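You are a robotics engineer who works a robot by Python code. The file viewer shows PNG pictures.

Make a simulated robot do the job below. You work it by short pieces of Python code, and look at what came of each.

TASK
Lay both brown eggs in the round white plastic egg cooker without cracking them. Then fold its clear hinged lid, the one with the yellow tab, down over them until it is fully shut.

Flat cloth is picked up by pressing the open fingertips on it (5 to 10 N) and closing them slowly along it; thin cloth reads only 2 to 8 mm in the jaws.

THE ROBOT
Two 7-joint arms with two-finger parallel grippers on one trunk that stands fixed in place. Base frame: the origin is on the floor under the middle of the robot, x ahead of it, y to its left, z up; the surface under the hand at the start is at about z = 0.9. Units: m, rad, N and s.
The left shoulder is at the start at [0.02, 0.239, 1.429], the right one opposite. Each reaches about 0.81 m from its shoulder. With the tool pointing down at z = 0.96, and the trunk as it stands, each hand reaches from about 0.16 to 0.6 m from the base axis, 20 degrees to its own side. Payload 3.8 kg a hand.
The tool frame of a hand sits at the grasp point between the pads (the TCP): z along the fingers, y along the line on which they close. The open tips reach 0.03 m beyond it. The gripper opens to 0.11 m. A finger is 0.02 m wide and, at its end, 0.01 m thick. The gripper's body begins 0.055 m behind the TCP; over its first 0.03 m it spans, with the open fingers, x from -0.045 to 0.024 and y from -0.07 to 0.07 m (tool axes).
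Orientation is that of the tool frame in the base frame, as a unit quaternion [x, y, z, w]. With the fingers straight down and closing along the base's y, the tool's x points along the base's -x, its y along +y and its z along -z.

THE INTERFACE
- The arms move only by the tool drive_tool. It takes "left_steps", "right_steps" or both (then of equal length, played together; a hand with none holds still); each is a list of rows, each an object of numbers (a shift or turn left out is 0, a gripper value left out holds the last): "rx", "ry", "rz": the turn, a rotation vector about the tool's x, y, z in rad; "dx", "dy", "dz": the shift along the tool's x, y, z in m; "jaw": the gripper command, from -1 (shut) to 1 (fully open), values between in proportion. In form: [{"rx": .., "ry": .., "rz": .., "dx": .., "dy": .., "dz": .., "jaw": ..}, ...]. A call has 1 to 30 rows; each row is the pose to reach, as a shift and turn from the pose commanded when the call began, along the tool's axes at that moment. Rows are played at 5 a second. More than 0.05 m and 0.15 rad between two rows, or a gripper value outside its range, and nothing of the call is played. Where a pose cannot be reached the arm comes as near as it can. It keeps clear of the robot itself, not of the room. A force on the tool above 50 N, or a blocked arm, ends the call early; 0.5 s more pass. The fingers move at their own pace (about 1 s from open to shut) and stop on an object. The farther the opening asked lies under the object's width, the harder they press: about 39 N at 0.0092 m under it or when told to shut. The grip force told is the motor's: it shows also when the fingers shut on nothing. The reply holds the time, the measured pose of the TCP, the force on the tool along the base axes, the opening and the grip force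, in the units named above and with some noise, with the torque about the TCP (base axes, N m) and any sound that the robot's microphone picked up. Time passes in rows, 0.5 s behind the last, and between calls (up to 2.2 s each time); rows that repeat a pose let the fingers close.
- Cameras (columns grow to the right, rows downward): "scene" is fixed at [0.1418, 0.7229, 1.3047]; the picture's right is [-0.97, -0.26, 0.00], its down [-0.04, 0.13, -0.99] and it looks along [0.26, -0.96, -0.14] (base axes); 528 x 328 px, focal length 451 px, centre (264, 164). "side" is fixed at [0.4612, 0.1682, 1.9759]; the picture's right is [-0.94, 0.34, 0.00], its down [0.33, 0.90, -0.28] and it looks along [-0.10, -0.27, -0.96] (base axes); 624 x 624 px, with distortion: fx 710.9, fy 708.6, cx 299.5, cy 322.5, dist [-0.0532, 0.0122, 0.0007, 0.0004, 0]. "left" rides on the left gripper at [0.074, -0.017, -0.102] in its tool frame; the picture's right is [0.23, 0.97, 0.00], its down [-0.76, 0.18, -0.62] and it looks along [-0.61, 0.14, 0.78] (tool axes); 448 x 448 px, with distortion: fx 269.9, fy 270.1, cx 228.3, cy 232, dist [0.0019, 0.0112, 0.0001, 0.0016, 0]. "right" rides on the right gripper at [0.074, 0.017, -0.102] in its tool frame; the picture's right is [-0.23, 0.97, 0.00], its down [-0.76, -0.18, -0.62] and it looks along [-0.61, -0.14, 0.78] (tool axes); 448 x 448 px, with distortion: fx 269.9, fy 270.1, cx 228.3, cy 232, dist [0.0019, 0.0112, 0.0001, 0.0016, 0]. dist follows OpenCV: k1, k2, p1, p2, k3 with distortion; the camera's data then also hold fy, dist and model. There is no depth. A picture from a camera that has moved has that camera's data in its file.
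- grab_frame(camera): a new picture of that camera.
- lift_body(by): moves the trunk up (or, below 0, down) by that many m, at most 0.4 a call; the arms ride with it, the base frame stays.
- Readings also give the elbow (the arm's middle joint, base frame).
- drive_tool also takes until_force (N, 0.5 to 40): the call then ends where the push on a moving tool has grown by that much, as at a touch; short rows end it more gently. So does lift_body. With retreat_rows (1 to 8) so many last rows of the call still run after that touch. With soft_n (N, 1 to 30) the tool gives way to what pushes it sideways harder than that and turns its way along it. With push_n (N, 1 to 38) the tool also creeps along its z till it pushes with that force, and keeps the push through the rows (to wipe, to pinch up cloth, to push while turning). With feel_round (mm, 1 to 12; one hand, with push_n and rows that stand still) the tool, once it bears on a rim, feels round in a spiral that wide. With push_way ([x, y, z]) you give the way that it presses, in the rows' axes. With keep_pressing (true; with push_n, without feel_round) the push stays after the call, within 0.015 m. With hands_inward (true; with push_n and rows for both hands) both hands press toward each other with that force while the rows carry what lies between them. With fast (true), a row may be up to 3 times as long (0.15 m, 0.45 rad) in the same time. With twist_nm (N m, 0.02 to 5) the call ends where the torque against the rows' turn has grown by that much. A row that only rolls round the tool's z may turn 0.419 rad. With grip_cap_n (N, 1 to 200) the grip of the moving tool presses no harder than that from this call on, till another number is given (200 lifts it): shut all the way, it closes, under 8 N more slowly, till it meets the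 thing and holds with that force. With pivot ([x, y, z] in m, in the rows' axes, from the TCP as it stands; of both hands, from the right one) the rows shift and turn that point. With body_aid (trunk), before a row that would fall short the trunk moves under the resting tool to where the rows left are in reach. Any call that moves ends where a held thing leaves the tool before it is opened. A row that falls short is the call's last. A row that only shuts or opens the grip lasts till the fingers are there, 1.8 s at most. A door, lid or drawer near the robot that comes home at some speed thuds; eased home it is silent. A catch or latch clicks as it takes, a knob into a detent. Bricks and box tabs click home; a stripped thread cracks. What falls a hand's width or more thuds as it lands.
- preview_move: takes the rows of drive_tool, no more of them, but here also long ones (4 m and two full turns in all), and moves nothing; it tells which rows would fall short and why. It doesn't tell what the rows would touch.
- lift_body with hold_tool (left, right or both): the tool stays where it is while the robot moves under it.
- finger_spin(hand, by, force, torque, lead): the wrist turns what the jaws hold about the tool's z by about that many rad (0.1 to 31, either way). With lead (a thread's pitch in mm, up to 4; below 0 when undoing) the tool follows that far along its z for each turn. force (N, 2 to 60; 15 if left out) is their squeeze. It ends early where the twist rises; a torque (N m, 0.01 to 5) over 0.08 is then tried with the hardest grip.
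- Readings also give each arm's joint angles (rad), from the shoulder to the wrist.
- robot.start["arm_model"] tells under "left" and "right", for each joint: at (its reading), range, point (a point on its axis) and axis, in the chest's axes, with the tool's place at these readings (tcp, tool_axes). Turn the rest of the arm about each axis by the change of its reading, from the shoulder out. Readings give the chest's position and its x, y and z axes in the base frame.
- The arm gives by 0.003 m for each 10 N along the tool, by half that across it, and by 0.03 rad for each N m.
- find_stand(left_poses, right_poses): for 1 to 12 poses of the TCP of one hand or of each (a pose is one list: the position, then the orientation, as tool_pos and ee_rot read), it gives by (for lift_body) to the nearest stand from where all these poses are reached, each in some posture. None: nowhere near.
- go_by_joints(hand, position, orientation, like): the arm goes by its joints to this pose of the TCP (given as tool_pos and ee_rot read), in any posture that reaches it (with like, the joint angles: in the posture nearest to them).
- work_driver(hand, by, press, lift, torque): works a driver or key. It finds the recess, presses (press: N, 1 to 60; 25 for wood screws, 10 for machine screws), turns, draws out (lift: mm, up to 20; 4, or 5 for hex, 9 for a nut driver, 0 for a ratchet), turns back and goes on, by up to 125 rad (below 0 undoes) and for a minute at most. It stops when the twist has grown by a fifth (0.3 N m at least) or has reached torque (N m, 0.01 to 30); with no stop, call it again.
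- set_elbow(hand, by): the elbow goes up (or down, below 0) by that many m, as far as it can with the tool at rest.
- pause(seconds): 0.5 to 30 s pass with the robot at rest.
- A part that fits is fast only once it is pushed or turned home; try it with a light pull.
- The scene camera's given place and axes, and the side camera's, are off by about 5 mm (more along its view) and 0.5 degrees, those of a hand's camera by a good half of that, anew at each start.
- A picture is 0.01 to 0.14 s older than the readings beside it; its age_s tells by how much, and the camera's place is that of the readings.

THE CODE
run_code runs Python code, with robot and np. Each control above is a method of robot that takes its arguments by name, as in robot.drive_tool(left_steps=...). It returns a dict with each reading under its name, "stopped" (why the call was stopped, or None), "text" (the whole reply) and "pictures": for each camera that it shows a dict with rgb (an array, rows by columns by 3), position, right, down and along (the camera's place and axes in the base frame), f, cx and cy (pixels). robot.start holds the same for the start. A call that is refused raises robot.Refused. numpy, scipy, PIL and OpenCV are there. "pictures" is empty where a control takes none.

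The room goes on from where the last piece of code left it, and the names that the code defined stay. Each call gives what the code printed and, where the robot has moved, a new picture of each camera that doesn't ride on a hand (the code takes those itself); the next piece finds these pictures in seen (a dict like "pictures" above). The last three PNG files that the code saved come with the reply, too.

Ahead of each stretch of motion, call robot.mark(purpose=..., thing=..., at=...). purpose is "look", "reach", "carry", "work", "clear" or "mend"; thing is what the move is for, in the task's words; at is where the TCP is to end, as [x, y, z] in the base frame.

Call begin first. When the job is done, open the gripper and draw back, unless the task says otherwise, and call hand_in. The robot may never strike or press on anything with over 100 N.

Request:
begin()

```text
The code runs in /workdir/runs/start0.
time: 0.0
left_tool_pos: [0.3457, 0.0872, 1.4003]
left_ee_rot: [-0.001, 1.0, 0.0, 0.0]
left_ft_force: [-0.4, 0.5, 0.6]
left_moment: [0.03, -0.01, -0.01]
left_gripper_width: 0.1099
left_finger_force: 0.1
left_joint angles: [1.908, 0.531, -1.428, 1.965, 1.963, -1.737, 1.491]
left_elbow: [0.294, 0.3742, 1.5308]
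right_tool_pos: [0.3012, -0.1897, 1.381]
right_ee_rot: [0.0, 1.0, 0.0, 0.001]
right_ft_force: [-0.3, -0.5, 0.3]
right_moment: [0.02, -0.01, 0.0]
right_gripper_width: 0.1098
right_finger_force: 0.0
right_joint angles: [1.901, 0.904, -1.415, 2.264, 1.998, -1.751, 1.414]
right_elbow: [0.2309, -0.4737, 1.5051]
trunk travel left (down, up): [-0.525, 0.045]
chest position: [-0.0, -0.0003, 1.4286]
chest axes: [[1.0, 0.0, 0.0], [0.0, 1.0, 0.0], [0.0, 0.0, 1.0]]
at 0 s; pictures: scene, side
```

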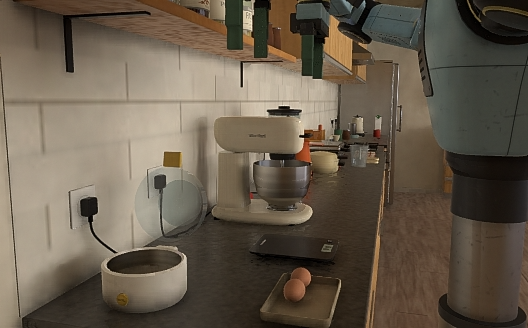

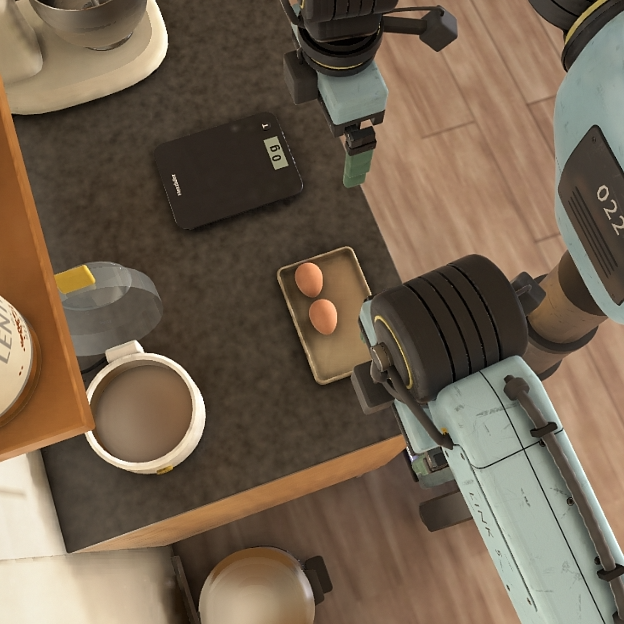

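```python
from PIL import Image
import cv2, json
print(robot.start.keys())
P={}
for c in ['scene','side','left','right']:
    r=robot.grab_frame(camera=c)
    P[c]=r['pictures'][c]
    print(c,{k:v for k,v in P[c].items() if k!='rgb'})
    Image.fromarray(P[c]['rgb']).save(f'{c}0.png')
def crop(p,box,s,name):
    im=Image.fromarray(p['rgb']).crop(box); im=im.resize((im.width*s,im.height*s),Image.BICUBIC); im.save(name)
Image.fromarray(np.hstack([P['left']['rgb'],P['right']['rgb']])).resize((1792,896),Image.BICUBIC).save('a.png')
crop(P['scene'],(60,130,360,328),4,'b.png')
crop(P['side'],(30,230,230,500),4,'c.png')
print(robot.start['arm_model'])
```

```text
dict_keys(['stopped', 'text', 'time', 'left_tool_pos', 'left_ee_rot', 'left_ft_force', 'left_moment', 'left_gripper_width', 'left_finger_force', 'left_joint angles', 'left_elbow', 'right_tool_pos', 'right_ee_rot', 'right_ft_force', 'right_moment', 'right_gripper_width', 'right_finger_force', 'right_joint angles', 'right_elbow', 'trunk travel left (down, up)', 'chest position', 'chest axes', 'pictures', 'arm_model'])
scene {'position': array([0.1418, 0.7229, 1.3047]), 'right': array([-0.9652, -0.2615,  0.    ]), 'down': array([-0.0365,  0.1349, -0.9902]), 'along': array([ 0.2589, -0.9557, -0.1398]), 'f': 450.6, 'cx': 264.0, 'cy': 164.0, 'age_s': 0.015}
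side {'position': array([0.4612, 0.1682, 1.9759]), 'right': array([-0.9398,  0.3418,  0.    ]), 'down': array([ 0.3277,  0.9009, -0.2845]), 'along': array([-0.0972, -0.2674, -0.9587]), 'f': 710.9, 'cx': 299.5, 'cy': 322.5, 'fy': 708.6, 'dist': array([-0.0532,  0.0122,  0.0007,  0.0004,  0.    ]), 'model': 'radial', 'age_s': 0.049}
left {'position': array([0.2739, 0.0719, 1.5032]), 'right': array([-0.2291,  0.9734, -0.0018]), 'down': array([0.7608, 0.1801, 0.6234]), 'along': array([ 0.6072,  0.1415, -0.7819]), 'f': 269.9, 'cx': 228.3, 'cy': 232.0, 'fy': 270.1, 'dist': array([0.0019, 0.0112, 0.0001, 0.0016, 0.    ]), 'model': 'radial', 'age_s': 0.032}
right {'position': array([ 0.2273, -0.1729,  1.4822]), 'right': array([ 2.283e-01,  9.736e-01, -2.000e-04]), 'down': array([ 0.7613, -0.1785,  0.6234]), 'along': array([ 0.6069, -0.1425, -0.7819]), 'f': 269.9, 'cx': 228.3, 'cy': 232.0, 'fy': 270.1, 'dist': array([0.0019, 0.0112, 0.0001, 0.0016, 0.    ]), 'model': 'radial', 'age_s': 0.029}
{'left': {'at': [1.90695, 0.52971, -1.42838, 1.96524, 1.96402, -1.73748, 1.49103], 'range': [[-1.15192, 2.96706], [-0.40143, 2.56563], [-2.56563, 2.56563], [0.03491, 2.51327], [-2.86234, 2.86234], [-2.00713, 2.00713], [-3.00197, 3.00197]], 'point': [[0.02, 0.1698, 0.0], [0.02, 0.2388, 0.0], [0.0988, 0.2877, 0.0275], [0.2952, 0.3765, 0.1006], [0.3299, 0.287, 0.1276], [0.346, 0.0881, 0.1614], [0.346, 0.088, 0.1064]], 'axis': [[0.0, -1.0, 0.0], [-0.3298, 0.0, 0.944], [-0.8146, -0.5053, -0.2846], [0.3942, -0.1225, -0.9108], [-0.0797, 0.9828, -0.1667], [-0.9967, -0.0808, 0.0002], [0.0001, 0.0009, 1.0]], 'slides': [False, False, False, False, False, False, False], 'tcp': [0.346, 0.0879, -0.0286], 'tool_axes': [[-1.0, -0.0011, 0.0001], [-0.0011, 1.0, -0.0009], [-0.0001, -0.0009, -1.0]]}, 'right': {'at':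 [1.89979, 0.90478, -1.41511, 2.26282, 1.9977, -1.74987, 1.41354], 'range': [[-1.15192, 2.96706], [-0.40143, 2.56563], [-2.56563, 2.56563], [0.03491, 2.51327], [-2.86234, 2.86234], [-2.00713, 2.00713], [-3.00197, 3.00197]], 'point': [[0.02, -0.1698, 0.0], [0.02, -0.2388, 0.0], [0.0766, -0.3149, 0.0193], [0.2288, -0.4743, 0.0761], [0.2697, -0.3881, 0.1052], [0.3009, -0.1915, 0.1414], [0.3009, -0.1914, 0.0864]], 'axis': [[0.0, -1.0, 0.0], [0.3231, 0.0, -0.9464], [0.5847, -0.7863, 0.1996], [-0.4346, -0.0958, 0.8955], [0.1543, 0.9717, 0.1788], [0.9876, -0.1568, 0.0002], [0.0003, 0.0007, -1.0]], 'slides': [False, False, False, False, False, False, False], 'tcp': [0.301, -0.1913, -0.0486], 'tool_axes': [[-1.0, 0.0002, -0.0003], [0.0002, 1.0, 0.0007], [0.0003, 0.0007, -1.0]]}}
at 0 s; pictures: a.png, b.png, c.png
```

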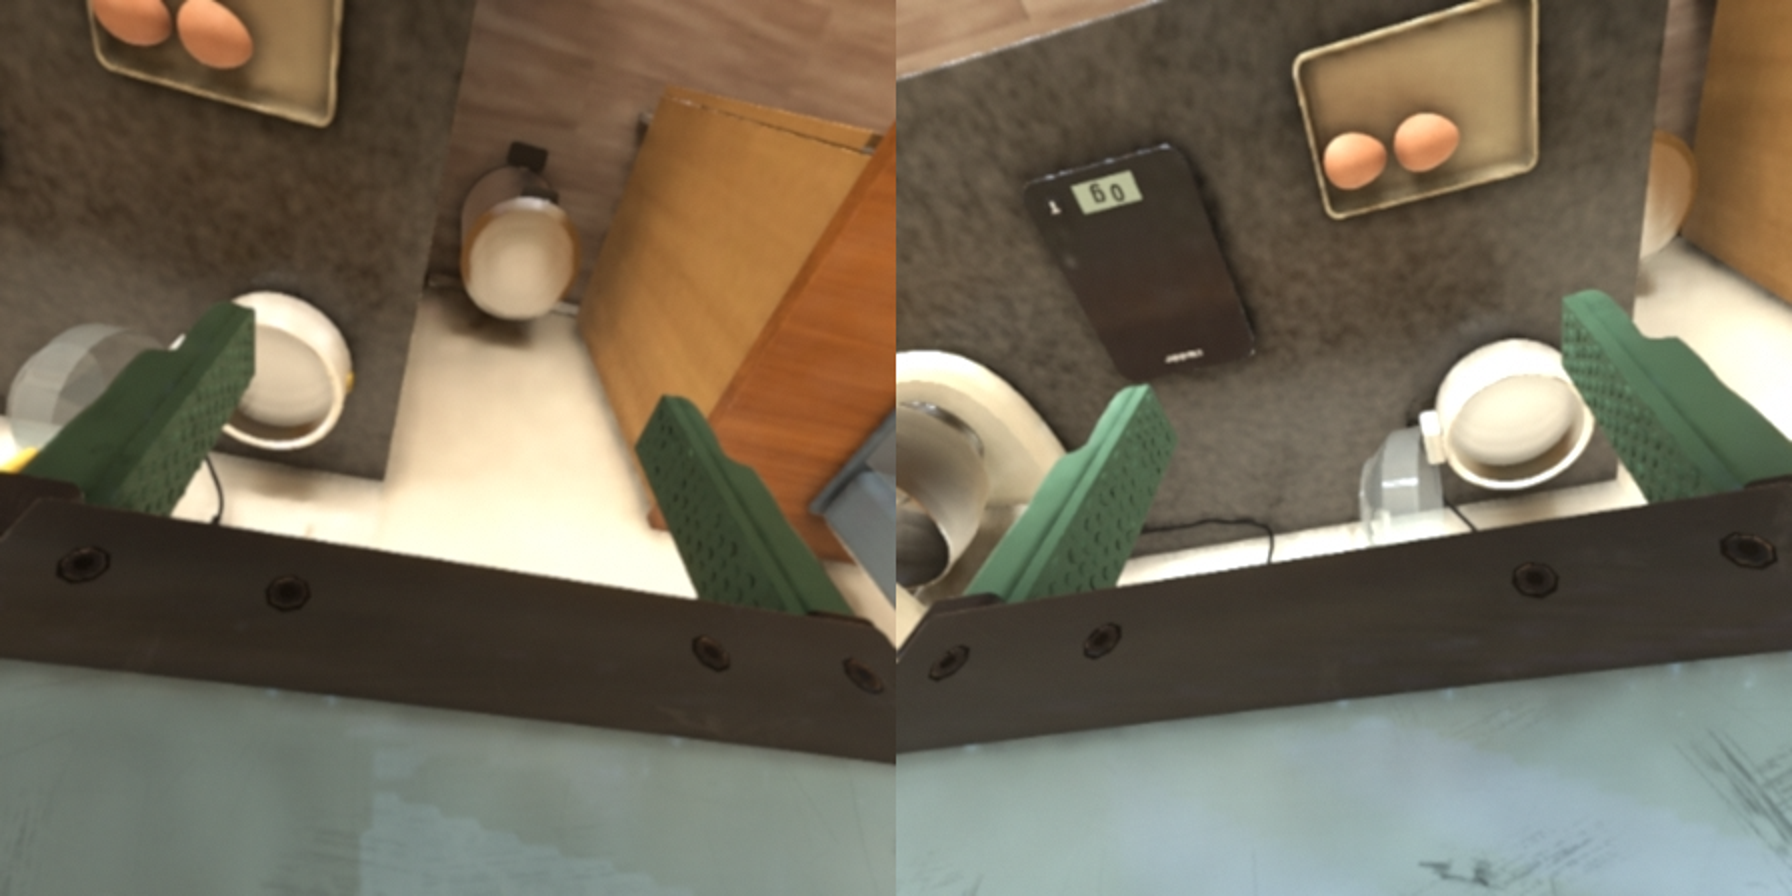

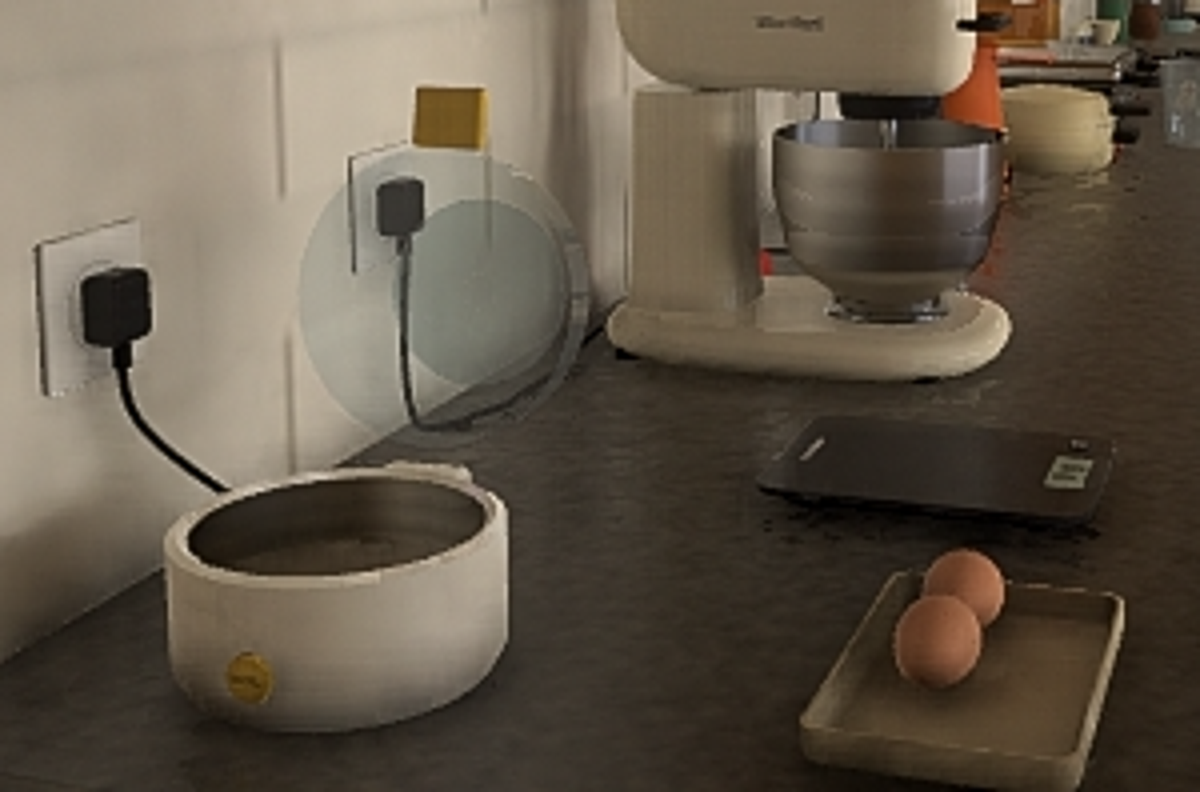

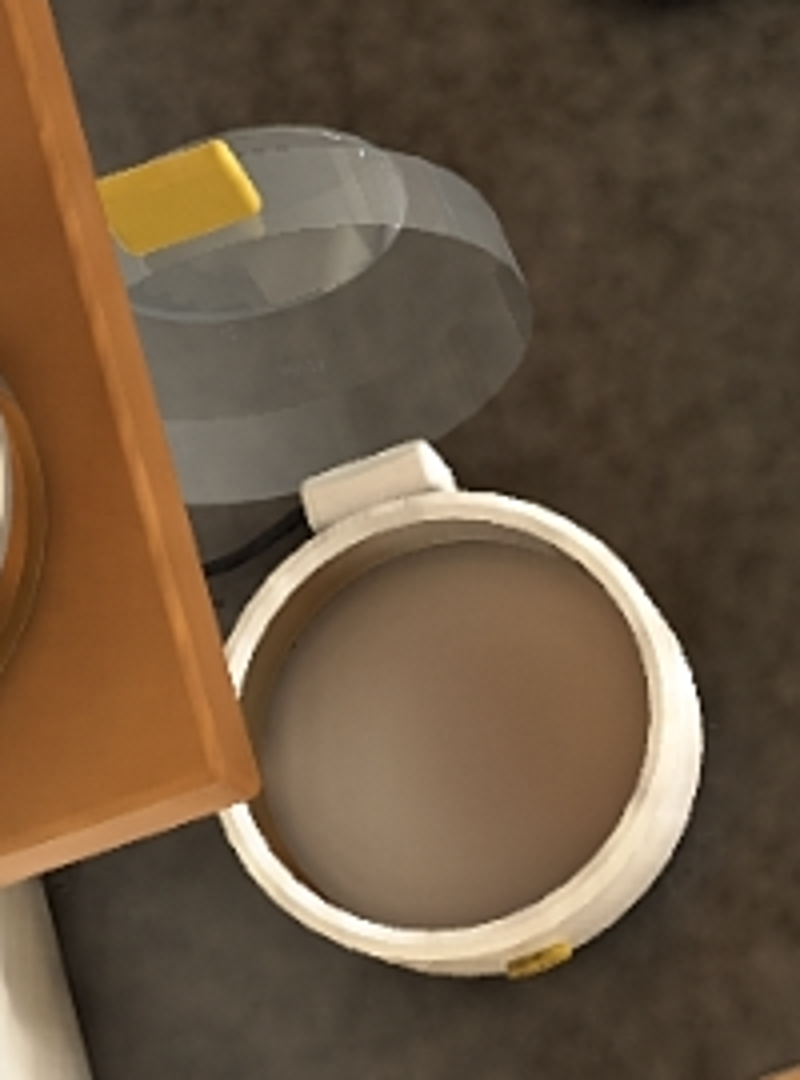

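```python
from scipy.spatial.transform import Rotation as Rot
from scipy.optimize import least_squares
np.set_printoptions(precision=4,suppress=True)
def KD(p):
    K=np.array([[p['f'],0,p['cx']],[0,p.get('fy',p['f']),p['cy']],[0,0,1.]])
    return K,np.array(p.get('dist',np.zeros(5)),float)
def ray(p,u,v):
    K,D=KD(p); x,y=cv2.undistortPoints(np.array([[[u,v]]],float),K,D)[0,0]
    d=x*p['right']+y*p['down']+p['along']; return p['position'],d/np.linalg.norm(d)
def proj(p,X):
    X=np.atleast_2d(X).astype(float); K,D=KD(p)
    Xc=(X-p['position'])@np.array([p['right'],p['down'],p['along']]).T
    return cv2.projectPoints(Xc,np.zeros(3),np.zeros(3),K,D)[0][:,0]
def onz(p,u,v,z):
    o,d=ray(p,u,v); return o+d*(z-o[2])/d[2]
def tri(obs):
    A=np.zeros((3,3));b=np.zeros(3)
    for p,u,v in obs:
        o,d=ray(p,u,v); M=np.eye(3)-np.outer(d,d); A+=M;b+=M@o
    X=np.linalg.solve(A,b)
    return X,[np.round(proj(p,X)[0]-[u,v],1) for p,u,v in obs]
sc,sd,L,R=P['scene'],P['side'],P['left'],P['right']
print('eggA',tri([(sc,294.3,290),(sd,323,316.5),(L,107,16),(R,265,71)]))
print('eggB',tri([(sc,301,277.5),(sd,308.7,279.5),(R,229,80)]))
print('tab top',tri([(sc,181.5,152),(sd,85,265)]))
print('tab bot',tri([(sc,181.5,167),(sd,95,281.5)]))
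print('knob',tri([(sc,122,299.5),(sd,165,470),(L,174.5,190)]))
print('rim c',tri([(sc,144,261.5),(sd,140,411),(R,311,213)]))
print('hinge',tri([(sc,167,247),(sd,124,350),(R,268,218)]))
crop(sd,(260,230,390,400),6,'a.png'); crop(R,(200,150,380,290),6,'b.png'); crop(sc,(0,0,380,120),4,'c.png')
```

```text
eggA (array([ 0.3161, -0.1254,  0.9255]), [array([-3.7,  0.3]), array([-0.2, -2.5]), array([ 0.2, -4.3]), array([ 0.9, -0.6])])
eggB (array([ 0.3131, -0.1905,  0.9258]), [array([-2.9,  0.6]), array([ 1.3, -3.2]), array([ 0.9, -1.8])])
tab top (array([ 0.5929, -0.2083,  1.1883]), [array([-2. ,  0.2]), array([ 2.8, -2.6])])
tab bot (array([ 0.5912, -0.1993,  1.1551]), [array([-2.7,  0.2]), array([ 3.6, -3.4])])
knob (array([0.6136, 0.0197, 0.9364]), [array([-2.6, -0.9]), array([ 0. , -1.1]), array([ 0.2, -1.9])])
rim c (array([ 0.6137, -0.0681,  0.975 ]), [array([-1.2,  1.2]), array([ 2. , -3.1]), array([0.8, 1.1])])
hinge (array([ 0.6098, -0.1641,  0.9733]), [array([-0.5,  1.9]), array([ 2.3, -3.9]), array([1.5, 2.1])])
at 0 s; pictures: a.png, b.png, c.png
```

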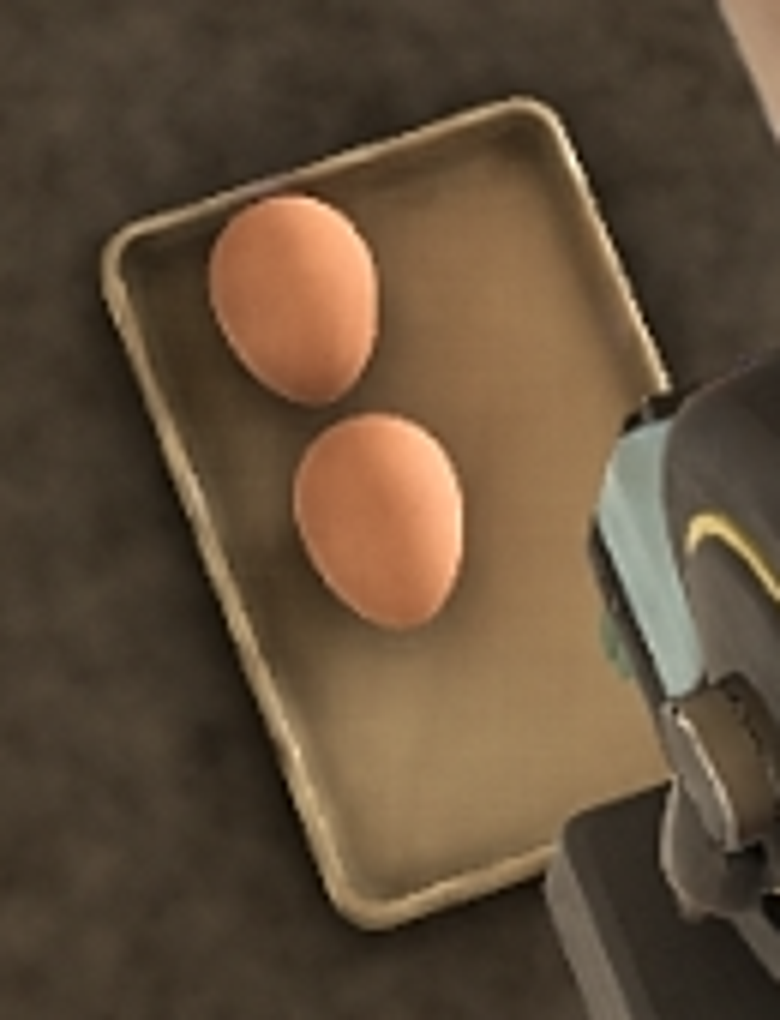

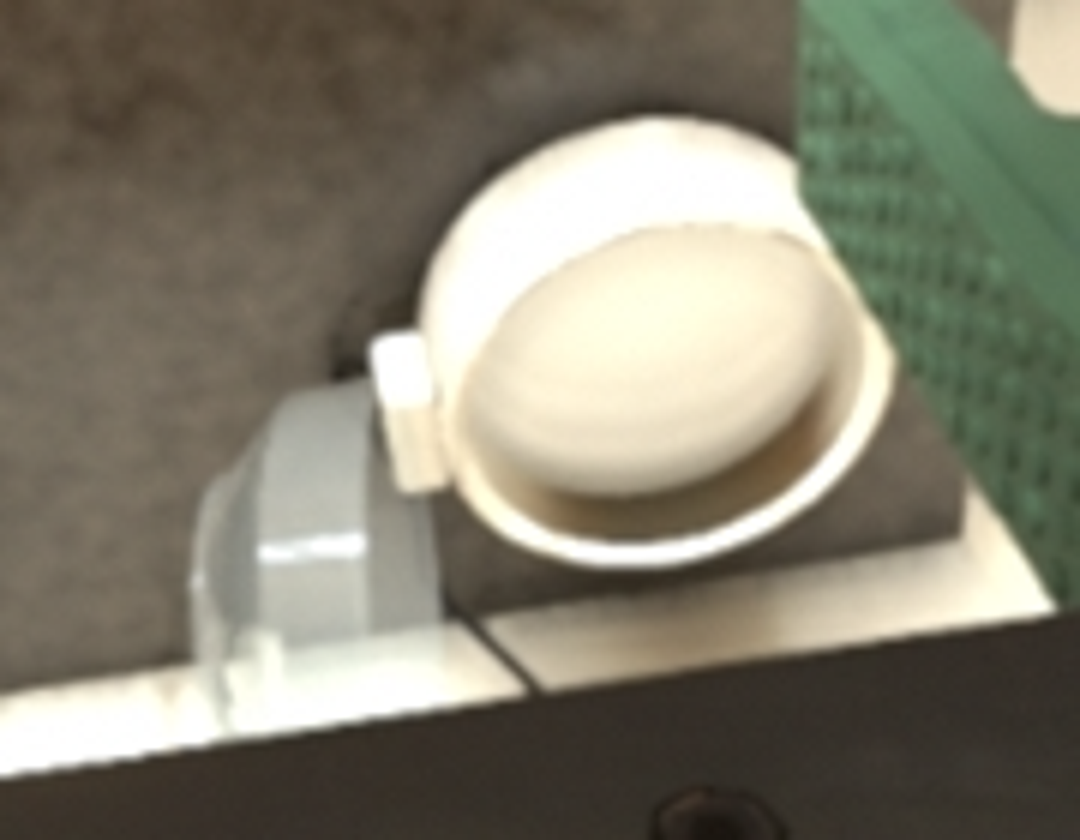

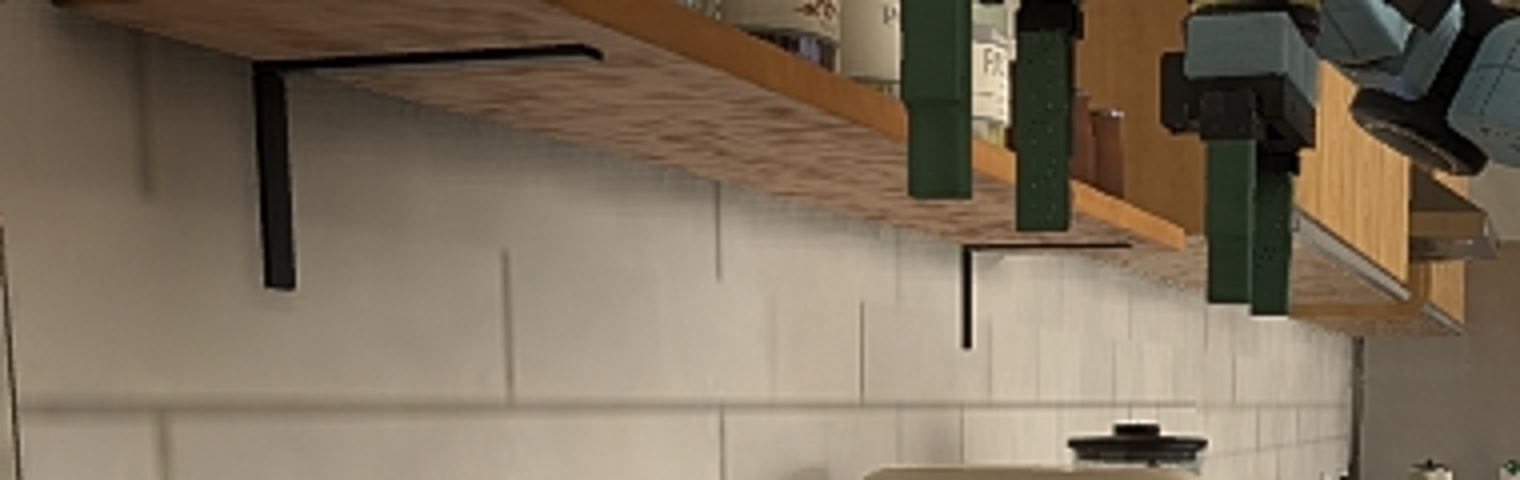

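```python
print('wall corner',tri([(sd,67,552),(L,192,239.5),(R,360,239)]))
for uv in [(0,85),(95,428),(0,452)]:
    print([onz(sd,*uv,z) for z in (1.45,1.5,1.55)])
def onx(p,u,v,x):
    o,d=ray(p,u,v); return o+d*(x-o[0])/d[0]
print('shelf edge',[onx(sc,u,v,0.56) for u,v in [(138,0),(226,36),(296,62)]])
print('bracket',[onx(sc,u,v,0.79) for u,v in [(66,16),(70,72),(14,0)]], onx(sc,148,13,0.59))
print('tray',[onz(sd,260+u/6,230+v/6,0.92) for u,v in [(95,240),(540,85),(355,940)]])
print('trayc',tri([(sd,277,271),(R,218,108),(sc,284,273)]),tri([(sd,320,385),(R,320,84),(L,165,63),(sc,260,312)]))
print('egg A ends',[onz(sd,260+u/6,230+v/6,0.926) for u,v in [(350,420),(408,628),(295,520),(462,490)]])
print('egg B ends',[onz(sd,260+u/6,230+v/6,0.926) for u,v in [(265,200),(325,403),(210,300),(376,270)]])
print('rim out',[onz(sd,30+u/4,230+v/4,0.975) for u,v in [(450,490),(440,958),(672,725),(215,730)]])
print('rim in',[onz(sd,30+u/4,230+v/4,0.975) for u,v in [(450,520),(440,930),(650,725),(240,730)]])
print('hinge',[onz(sd,30+u/4,230+v/4,0.978) for u,v in [(302,487),(420,440),(315,530),(438,487)]])
print('tab',[onz(sd,30+u/4,230+v/4,1.188) for u,v in [(100,180),(218,140)]], [onz(sd,30+u/4,230+v/4,1.155) for u,v in [(135,255),(260,208)]])
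print([onx(sc,u,v,0.61) for u,v in [(173,152),(173,167),(168,241)]])
def ony(p,u,v,y):
    o,d=ray(p,u,v); return o+d*(y-o[1])/d[1]
print([ony(sc,60+u/4,130+v/4,-0.205) for u,v in [(417,88),(487,88)]],[ony(sc,60+u/4,130+v/4,-0.185) for u,v in [(300,300),(570,300),(430,448)]])
```

```text
wall corner (array([0.793 , 0.0806, 0.8963]), [array([-1.6,  0.8]), array([-1. , -1.3]), array([1.4, 0.2])])
[array([ 0.5793, -0.2716,  1.45  ]), array([ 0.5681, -0.2298,  1.5   ]), array([ 0.5568, -0.188 ,  1.55  ])]
[array([0.5787, 0.0466, 1.45  ]), array([0.5675, 0.0582, 1.5   ]), array([0.5564, 0.0697, 1.55  ])]
[array([0.6504, 0.0399, 1.45  ]), array([0.6324, 0.0521, 1.5   ]), array([0.6144, 0.0643, 1.55  ])]
shelf edge [array([0.56  , 0.0041, 1.4749]), array([ 0.56  , -0.4363,  1.4734]), array([ 0.56  , -1.3928,  1.4823])]
bracket [array([ 0.79  , -0.1026,  1.4776]), array([ 0.79  , -0.1047,  1.364 ]), array([0.79  , 0.033 , 1.4817])] [ 0.59   -0.0824  1.4703]
tray [array([ 0.3596, -0.221 ,  0.92  ]), array([ 0.2331, -0.2222,  0.92  ]), array([ 0.3609, -0.0209,  0.92  ])]
trayc (array([ 0.3561, -0.2225,  0.9198]), [array([ 0.6, -2.5]), array([ 0.7, -1.5]), array([-2. ,  0.4])]) (array([ 0.3601, -0.0276,  0.9197]), [array([-1.9, -2.6]), array([ 1.7, -1.5]), array([ 0.3, -4.1]), array([-3.8,  0.1])])
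egg A ends [array([ 0.3147, -0.149 ,  0.926 ]), array([ 0.3204, -0.0914,  0.926 ]), array([ 0.3375, -0.1284,  0.926 ]), array([ 0.2942, -0.1213,  0.926 ])]
egg B ends [array([ 0.3144, -0.2141,  0.926 ]), array([ 0.3192, -0.1556,  0.926 ]), array([ 0.3375, -0.1926,  0.926 ]), array([ 0.2938, -0.1856,  0.926 ])]
rim out [array([ 0.5899, -0.1462,  0.975 ]), array([0.6411, 0.0141, 0.975 ]), array([ 0.5401, -0.0364,  0.975 ]), array([ 0.6941, -0.09  ,  0.975 ])]
rim in [array([ 0.5931, -0.1353,  0.975 ]), array([0.6384, 0.0048, 0.975 ]), array([ 0.5474, -0.0391,  0.975 ]), array([ 0.6857, -0.087 ,  0.975 ])]
hinge [array([ 0.6401, -0.1647,  0.978 ]), array([ 0.5945, -0.1671,  0.978 ]), array([ 0.6399, -0.1476,  0.978 ]), array([ 0.5933, -0.1478,  0.978 ])]
tab [array([ 0.6341, -0.2064,  1.188 ]), array([ 0.5975, -0.2065,  1.188 ])] [array([ 0.6372, -0.1944,  1.155 ]), array([ 0.5968, -0.1959,  1.155 ])]
[array([ 0.61  , -0.2103,  1.1879]), array([ 0.61  , -0.2082,  1.1536]), array([ 0.61 , -0.173,  0.989])]
[array([ 0.6293, -0.205 ,  1.1879]), array([ 0.5857, -0.205 ,  1.1892])] [array([ 0.6978, -0.185 ,  1.0644]), array([ 0.5292, -0.185 ,  1.0748]), array([ 0.6176, -0.185 ,  0.9823])]
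at 0 s; pictures: none, as the robot has not moved
```

```python
R0=Rot.from_matrix(np.diag([-1.,1,-1]))
def ori(yaw,tilt,roll=0):
    return Rot.from_euler('z',yaw,degrees=True)*Rot.from_euler('y',-tilt,degrees=True)*R0*Rot.from_euler('z',roll,degrees=True)
def pose(p,Rr,off=0): return list(np.array(p)-off*Rr.apply([0,0,1]))+list(Rr.as_quat())
for tilt in (20,25,30,35):
    ps=[pose([0.316,-0.125,0.926],ori(85,tilt),0.017),pose([0.315,-0.19,0.926],ori(85,tilt),0.017),
        pose([0.645,-0.06,0.96],ori(20,tilt),0.017),pose([0.645,-0.06,1.03],ori(20,tilt),0.017),pose([0.586,-0.07,0.96],ori(20,tilt),0.017)]
    print(tilt,robot.find_stand(right_poses=ps)['text'])
H=np.array([0.616,-0.157,0.976])
for tilt in (55,65,75):
    ps=[]
    for th in (103,80,60,40,20,0):
        t=np.radians(th); p=H+0.2*np.array([0,np.cos(t),np.sin(t)])+[-0.01,0,0]
        Rr=ori(0,tilt,th-90); ps.append(pose(p,Rr,0.02))
    print(tilt,Rr.as_matrix(),robot.find_stand(right_poses=ps)['text'])
```

```text
20 by: -0.2
25 by: -0.2
30 by: -0.2
35 by: -0.2
55 [[ 0.     -0.5736  0.8192]
 [-1.      0.      0.    ]
 [-0.     -0.8192 -0.5736]] by: -0.3
65 [[-0.     -0.4226  0.9063]
 [-1.      0.     -0.    ]
 [-0.     -0.9063 -0.4226]] by: -0.3
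75 [[-0.     -0.2588  0.9659]
 [-1.      0.      0.    ]
 [-0.     -0.9659 -0.2588]] by: -0.3
at 0 s; pictures: scene, side
```

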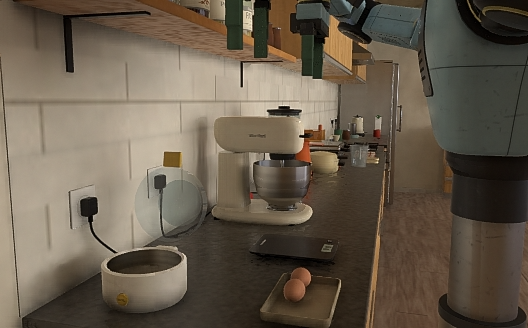

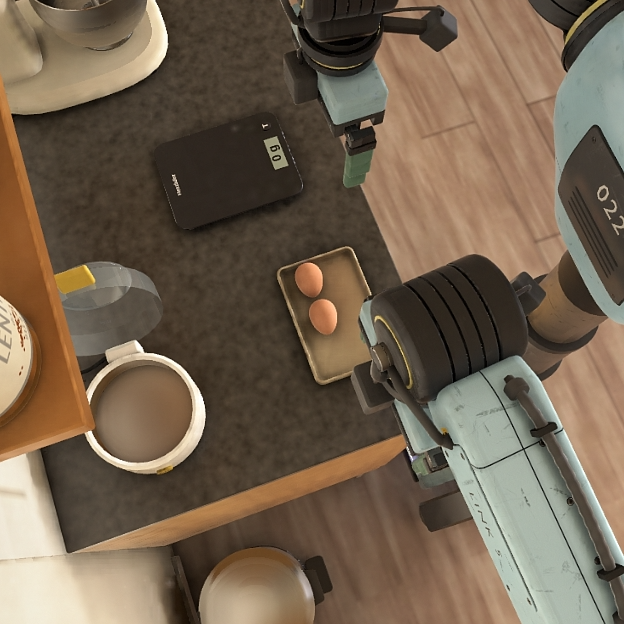

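```python
AM=robot.start['arm_model']
def fk(h,q,cz):
    m=AM[h]; Rm=np.eye(3); t=np.array([0,0,cz]); pts=[]
    for i in range(7):
        p=np.array(m['point'][i]); Ri=Rot.from_rotvec(np.array(m['axis'][i])*(q[i]-m['at'][i])).as_matrix()
        pts.append(Rm@p+t); t=t+Rm@(p-Ri@p); Rm=Rm@Ri
    return Rm@np.array(m['tcp'])+t,Rm@np.array(m['tool_axes']).T,pts
def ik(h,ps,q0,cz):
    rg=np.array(AM[h]['range']); Rt=Rot.from_quat(ps[3:])
    def f(q):
        p,Rm,_=fk(h,q,cz)
        return np.r_[p-ps[:3],0.2*(Rot.from_matrix(Rm)*Rt.inv()).as_rotvec(),0.002*(q-q0)]
    s=least_squares(f,np.clip(q0,rg[:,0]+.06,rg[:,1]-.06),bounds=(rg[:,0]+.05,rg[:,1]-.05))
    return s.x,np.linalg.norm(s.fun[:6])
def lidpose(th,tilt,yaw=0):
    t=np.radians(th); p=H+0.2*np.array([0,np.cos(t),np.sin(t)])+[-0.01,0,0]
    return pose(p,ori(yaw,tilt,th-90),0.02)
seq=[pose([0.316,-0.125,1.05],ori(60,20),0.017),pose([0.316,-0.125,0.926],ori(85,25),0.017),pose([0.48,-0.1,1.03],ori(50,25),0.017),pose([0.645,-0.06,0.96],ori(20,25),0.017),pose([0.315,-0.19,0.926],ori(85,25),0.017),pose([0.586,-0.07,0.96],ori(20,25),0.017),pose([0.5,-0.13,1.1],ori(10,45),0.017)]+[lidpose(th,60) for th in (103,80,60,40,20,0)]
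for dz in (-0.2,-0.3):
    q=np.array(robot.start['right_joint angles']); print(dz)
    for ps in seq:
        q,e=ik('right',np.array(ps),q,1.4286+dz); pts=fk('right',q,1.4286+dz)[2]
        print(np.round(q,2),round(e,4),np.round(pts[3],2),np.round(pts[5],2))
    q,e=ik('left',np.array(robot.start['left_tool_pos']+robot.start['left_ee_rot']) if isinstance(robot.start['left_tool_pos'],list) else np.r_[robot.start['left_tool_pos'],robot.start['left_ee_rot']],np.array(robot.start['left_joint angles']),1.4286+dz)
    print('left',q,e,fk('left',q,1.4286+dz)[2][3])
```

```text
-0.2
[ 1.61  0.94 -1.54  2.45  1.47 -1.28  0.49] 0.0 [ 0.23 -0.48  1.24] [ 0.28 -0.19  1.24]
[ 1.34  0.98 -1.74  2.29  1.3  -0.96 -0.16] 0.0 [ 0.22 -0.49  1.18] [ 0.31 -0.21  1.11]
[ 1.56  0.72 -1.59  1.9   1.41 -1.13  0.33] 0.0 [ 0.28 -0.43  1.22] [ 0.42 -0.17  1.22]
[ 1.45  0.23 -1.64  1.03  1.3  -1.05  0.53] 0.0 [ 0.34 -0.28  1.19] [ 0.56 -0.09  1.15]
[ 1.37  1.19 -1.78  2.29  1.43 -0.92 -0.42] 0.0 [ 0.16 -0.53  1.19] [ 0.31 -0.28  1.11]
[ 1.45  0.4  -1.63  1.42  1.17 -1.11  0.77] 0.0 [ 0.33 -0.34  1.19] [ 0.5  -0.1   1.15]
[ 1.55  0.77 -1.49  2.15  0.86 -1.37  1.27] 0.0 [ 0.27 -0.44  1.23] [ 0.36 -0.16  1.25]
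[ 1.56  0.8  -1.41  1.9   0.66 -1.25  1.42] 0.0 [ 0.26 -0.45  1.23] [ 0.42 -0.2   1.28]
[ 1.66  0.59 -1.52  1.84  0.66 -1.33  1.17] 0.0 [ 0.3  -0.39  1.25] [ 0.42 -0.12  1.28]
[ 1.69  0.41 -1.64  1.75  0.63 -1.35  0.96] 0.0 [ 0.33 -0.34  1.26] [ 0.42 -0.06  1.25]
[ 1.69  0.24 -1.77  1.63  0.6  -1.32  0.76] 0.0 [ 0.34 -0.29  1.26] [ 0.42 -0.    1.21]
[ 1.65  0.09 -1.92  1.51  0.56 -1.25  0.56] 0.0 [ 0.34 -0.24  1.24] [0.42 0.03 1.15]
[ 1.58 -0.01 -2.07  1.39  0.51 -1.17  0.36] 0.0 [ 0.34 -0.21  1.22] [0.42 0.04 1.08]
left [ 2.406   0.3743 -1.5669  1.4161  2.3329 -1.9571  1.2018] 5.3027854677907595e-05 [0.2285 0.3292 1.4592]
-0.3
[ 1.74  0.9  -1.3   2.37  1.79 -1.46  0.46] 0.0 [ 0.24 -0.47  1.17] [ 0.28 -0.19  1.24]
[ 1.43  1.01 -1.47  2.37  1.56 -1.18 -0.14] 0.0 [ 0.21 -0.5   1.1 ] [ 0.31 -0.21  1.11]
[ 1.67  0.7  -1.42  1.86  1.58 -1.34  0.3 ] 0.0 [ 0.28 -0.42  1.16] [ 0.42 -0.17  1.22]
[ 1.59  0.25 -1.54  1.07  1.37 -1.22  0.51] 0.0 [ 0.34 -0.29  1.14] [ 0.56 -0.09  1.15]
[ 1.49  1.24 -1.54  2.37  1.68 -1.15 -0.39] 0.0 [ 0.15 -0.53  1.12] [ 0.31 -0.28  1.11]
[ 1.61  0.41 -1.57  1.45  1.32 -1.26  0.73] 0.0 [ 0.33 -0.34  1.14] [ 0.5  -0.1   1.15]
[ 1.78  0.74 -1.42  2.08  1.13 -1.44  1.18] 0.0 [ 0.27 -0.44  1.19] [ 0.36 -0.16  1.25]
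[ 1.79  0.76 -1.39  1.8   0.89 -1.32  1.3 ] 0.0 [ 0.27 -0.44  1.19] [ 0.42 -0.2   1.28]
[ 1.86  0.56 -1.49  1.74  0.88 -1.37  1.05] 0.0 [ 0.3  -0.38  1.21] [ 0.42 -0.12  1.28]
[ 1.89  0.39 -1.59  1.67  0.86 -1.36  0.84] 0.0 [ 0.31 -0.33  1.22] [ 0.42 -0.06  1.25]
[ 1.88  0.24 -1.71  1.6   0.82 -1.33  0.64] 0.0 [ 0.33 -0.29  1.22] [ 0.42 -0.    1.21]
[ 1.84  0.12 -1.84  1.54  0.77 -1.28  0.44] 0.0 [ 0.33 -0.25  1.21] [0.42 0.03 1.15]
[ 1.79  0.04 -1.99  1.5   0.7  -1.21  0.25] 0.0 [ 0.34 -0.22  1.19] [0.42 0.04 1.08]
left [ 2.8505  0.1027 -2.2806  0.9991  2.8123 -1.9571  0.6892] 0.012123471561679257 [0.1311 0.2496 1.4325]
at 0 s; pictures: none, as the robot has not moved
```

```python
from scipy.interpolate import PchipInterpolator
from scipy.spatial.transform import Slerp
S={}
def upd(r,show=True):
    global S; S=r
    if show: print('stop',r.get('stopped'),'t',r['time'],'pos',r['right_tool_pos'],'q',r['right_ee_rot'],'F',r['right_ft_force'],'M',r['right_moment'],'w',r['right_gripper_width'],'g',r['right_finger_force'],'elbow',r['right_elbow'],'chest',r['chest position'],[l for l in r['text'].splitlines() if 'sound' in l.lower() or 'hear' in l.lower() or 'micro' in l.lower()])
    return r
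def cur(): return np.array(S['right_tool_pos']),Rot.from_quat(S['right_ee_rot'])
def jaw(w): return float(np.clip(w/0.055-1,-1,1))
def rows_of(ps,ws=None,base=None):
    p0,r0=base or cur(); out=[]
    for i,q in enumerate(ps):
        d=r0.inv().apply(np.array(q[:3])-p0); rv=(r0.inv()*Rot.from_quat(q[3:])).as_rotvec()
        row=dict(dx=float(d[0]),dy=float(d[1]),dz=float(d[2]),rx=float(rv[0]),ry=float(rv[1]),rz=float(rv[2]))
        if ws is not None and ws[i] is not None: row['jaw']=jaw(ws[i])
        out.append(row)
    return out
def path(wps,step=0.035,ang=0.12,nmin=2):
    p0,r0=cur(); W=np.array([list(p0)+list(r0.as_quat())]+[list(w) for w in wps]); Rs=Rot.from_quat(W[:,3:])
    c=[max(np.linalg.norm(W[i+1,:3]-W[i,:3])/step,(Rs[i].inv()*Rs[i+1]).magnitude()/ang,1e-3) for i in range(len(W)-1)]
    s=np.r_[0,np.cumsum(c)]; n=max(nmin,int(np.ceil(s[-1]+1.6)))
    v=np.minimum(1,np.minimum(np.arange(1,n+1),np.arange(n,0,-1))/2.5); u=np.clip(np.cumsum(v)/v.sum()*s[-1],0,s[-1])
    pp=PchipInterpolator(s,W[:,:3])(u); rr=r0*Rot.from_rotvec(PchipInterpolator(s,(r0.inv()*Rs).as_rotvec())(u))
    return np.c_[pp,rr.as_quat()]
robot.mark(purpose='reach',thing='first brown egg',at=[0.316,-0.132,0.941])
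r=upd(robot.lift_body(by=-0.2,hold_tool='left')); print(r['text'])
RA=ori(85,25)
ps=path([pose([0.316,-0.125,0.926],RA,0.075)])
print(len(ps),robot.preview_move(right_steps=rows_of(ps))['text'])
R1=robot.grab_frame(camera='right')['pictures']['right']; crop(R1,(0,0,448,330),3,'a.png')
```

```text
stop None t 3.4 pos [0.3015, -0.1909, 1.1809] q [0.0, 1.0, 0.0, 0.001] F [-0.3, 0.1, -0.7] M [0.0, -0.03, -0.02] w 0.1098 g 0.0 elbow [0.2313, -0.4745, 1.3009] chest [0.0013, 0.0003, 1.2282] []
time: 3.4
left_tool_pos: [0.3458, 0.089, 1.4]
left_ee_rot: [0.0, 1.0, 0.0, 0.0]
left_ft_force: [0.6, 1.0, 0.4]
left_moment: [0.01, 0.02, 0.0]
left_gripper_width: 0.1099
left_finger_force: 0.0
left_joint angles: [2.327, 0.37, -1.443, 1.414, 2.269, -2.019, 1.258]
left_elbow: [0.2432, 0.3298, 1.4452]
right_tool_pos: [0.3015, -0.1909, 1.1809]
right_ee_rot: [0.0, 1.0, 0.0, 0.001]
right_ft_force: [-0.3, 0.1, -0.7]
right_moment: [0.0, -0.03, -0.02]
right_gripper_width: 0.1098
right_finger_force: 0.0
right_joint angles: [1.902, 0.904, -1.415, 2.262, 1.998, -1.751, 1.414]
right_elbow: [0.2313, -0.4745, 1.3009]
trunk travel left (down, up): [-0.325, 0.245]
chest position: [0.0013, 0.0003, 1.2282]
chest axes: [[1.0, 0.0, 0.0], [0.0, 1.0, 0.0], [0.0, 0.0, 1.0]]
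15 every row is in reach
at 3 s; pictures: scene, side, a.png
```

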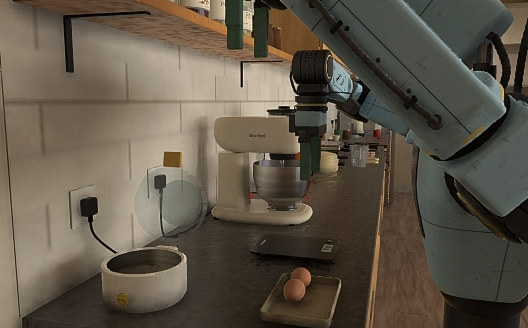

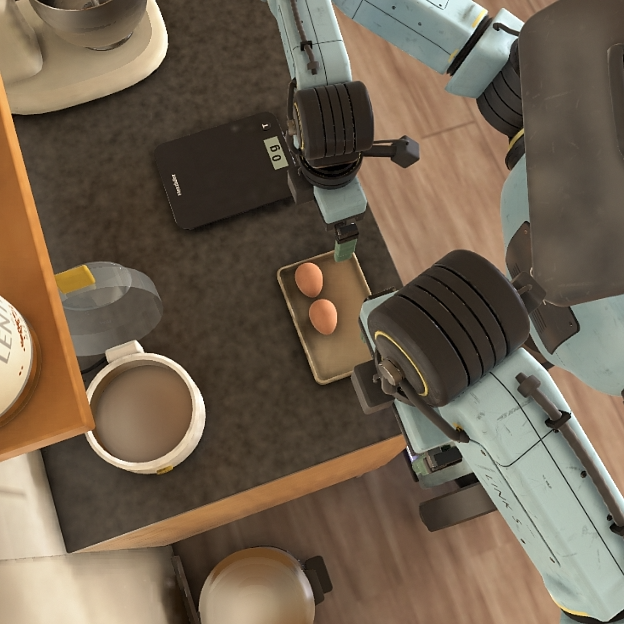

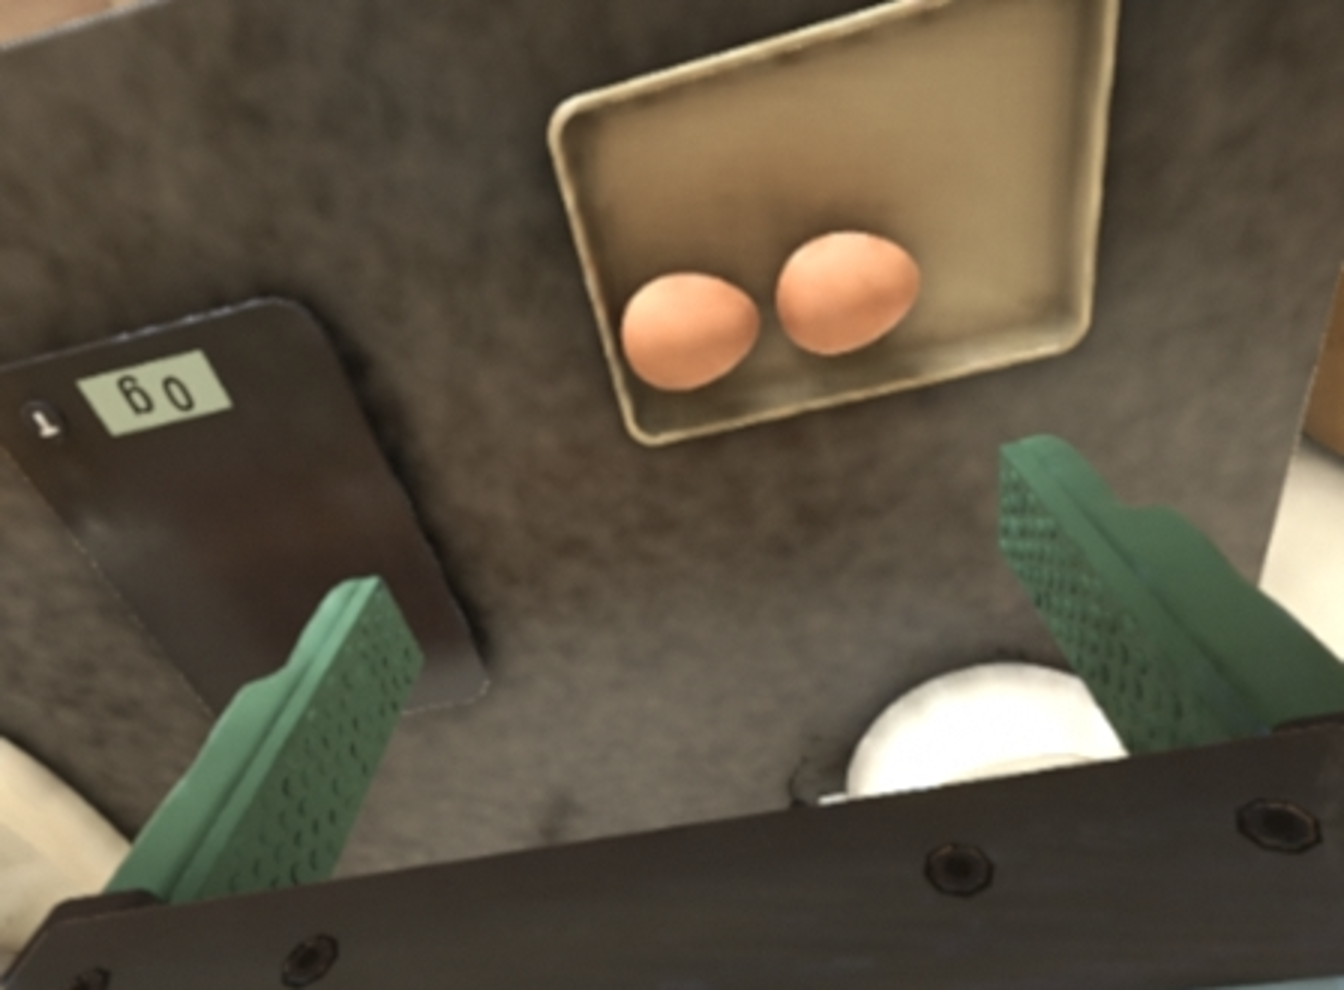

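```python
print(onz(R1,847/3,292/3,0.926),onz(R1,688/3,331/3,0.926),onz(R1,870/3,395/3,0.92))
ps=path([pose([0.315,-0.125,0.926],RA,0.08)])
ws=list(np.linspace(0.11,0.058,len(ps)))
upd(robot.drive_tool(right_steps=rows_of(ps,ws)))
R2=robot.grab_frame(camera='right')['pictures']['right']; crop(R2,(0,0,448,330),3,'a.png')
```

```text
[ 0.3165 -0.1274  0.926 ] [ 0.3162 -0.193   0.926 ] [ 0.362  -0.1211  0.92  ]
stop None t 6.8 pos [0.3117, -0.1587, 0.9979] q [-0.659, 0.72, 0.147, 0.161] F [-0.1, 0.5, 0.3] M [-0.01, -0.01, 0.05] w 0.0575 g 0.1 elbow [0.1862, -0.5149, 1.1931] chest [0.0013, 0.0002, 1.2283] []
at 7 s; pictures: scene, side, a.png
```

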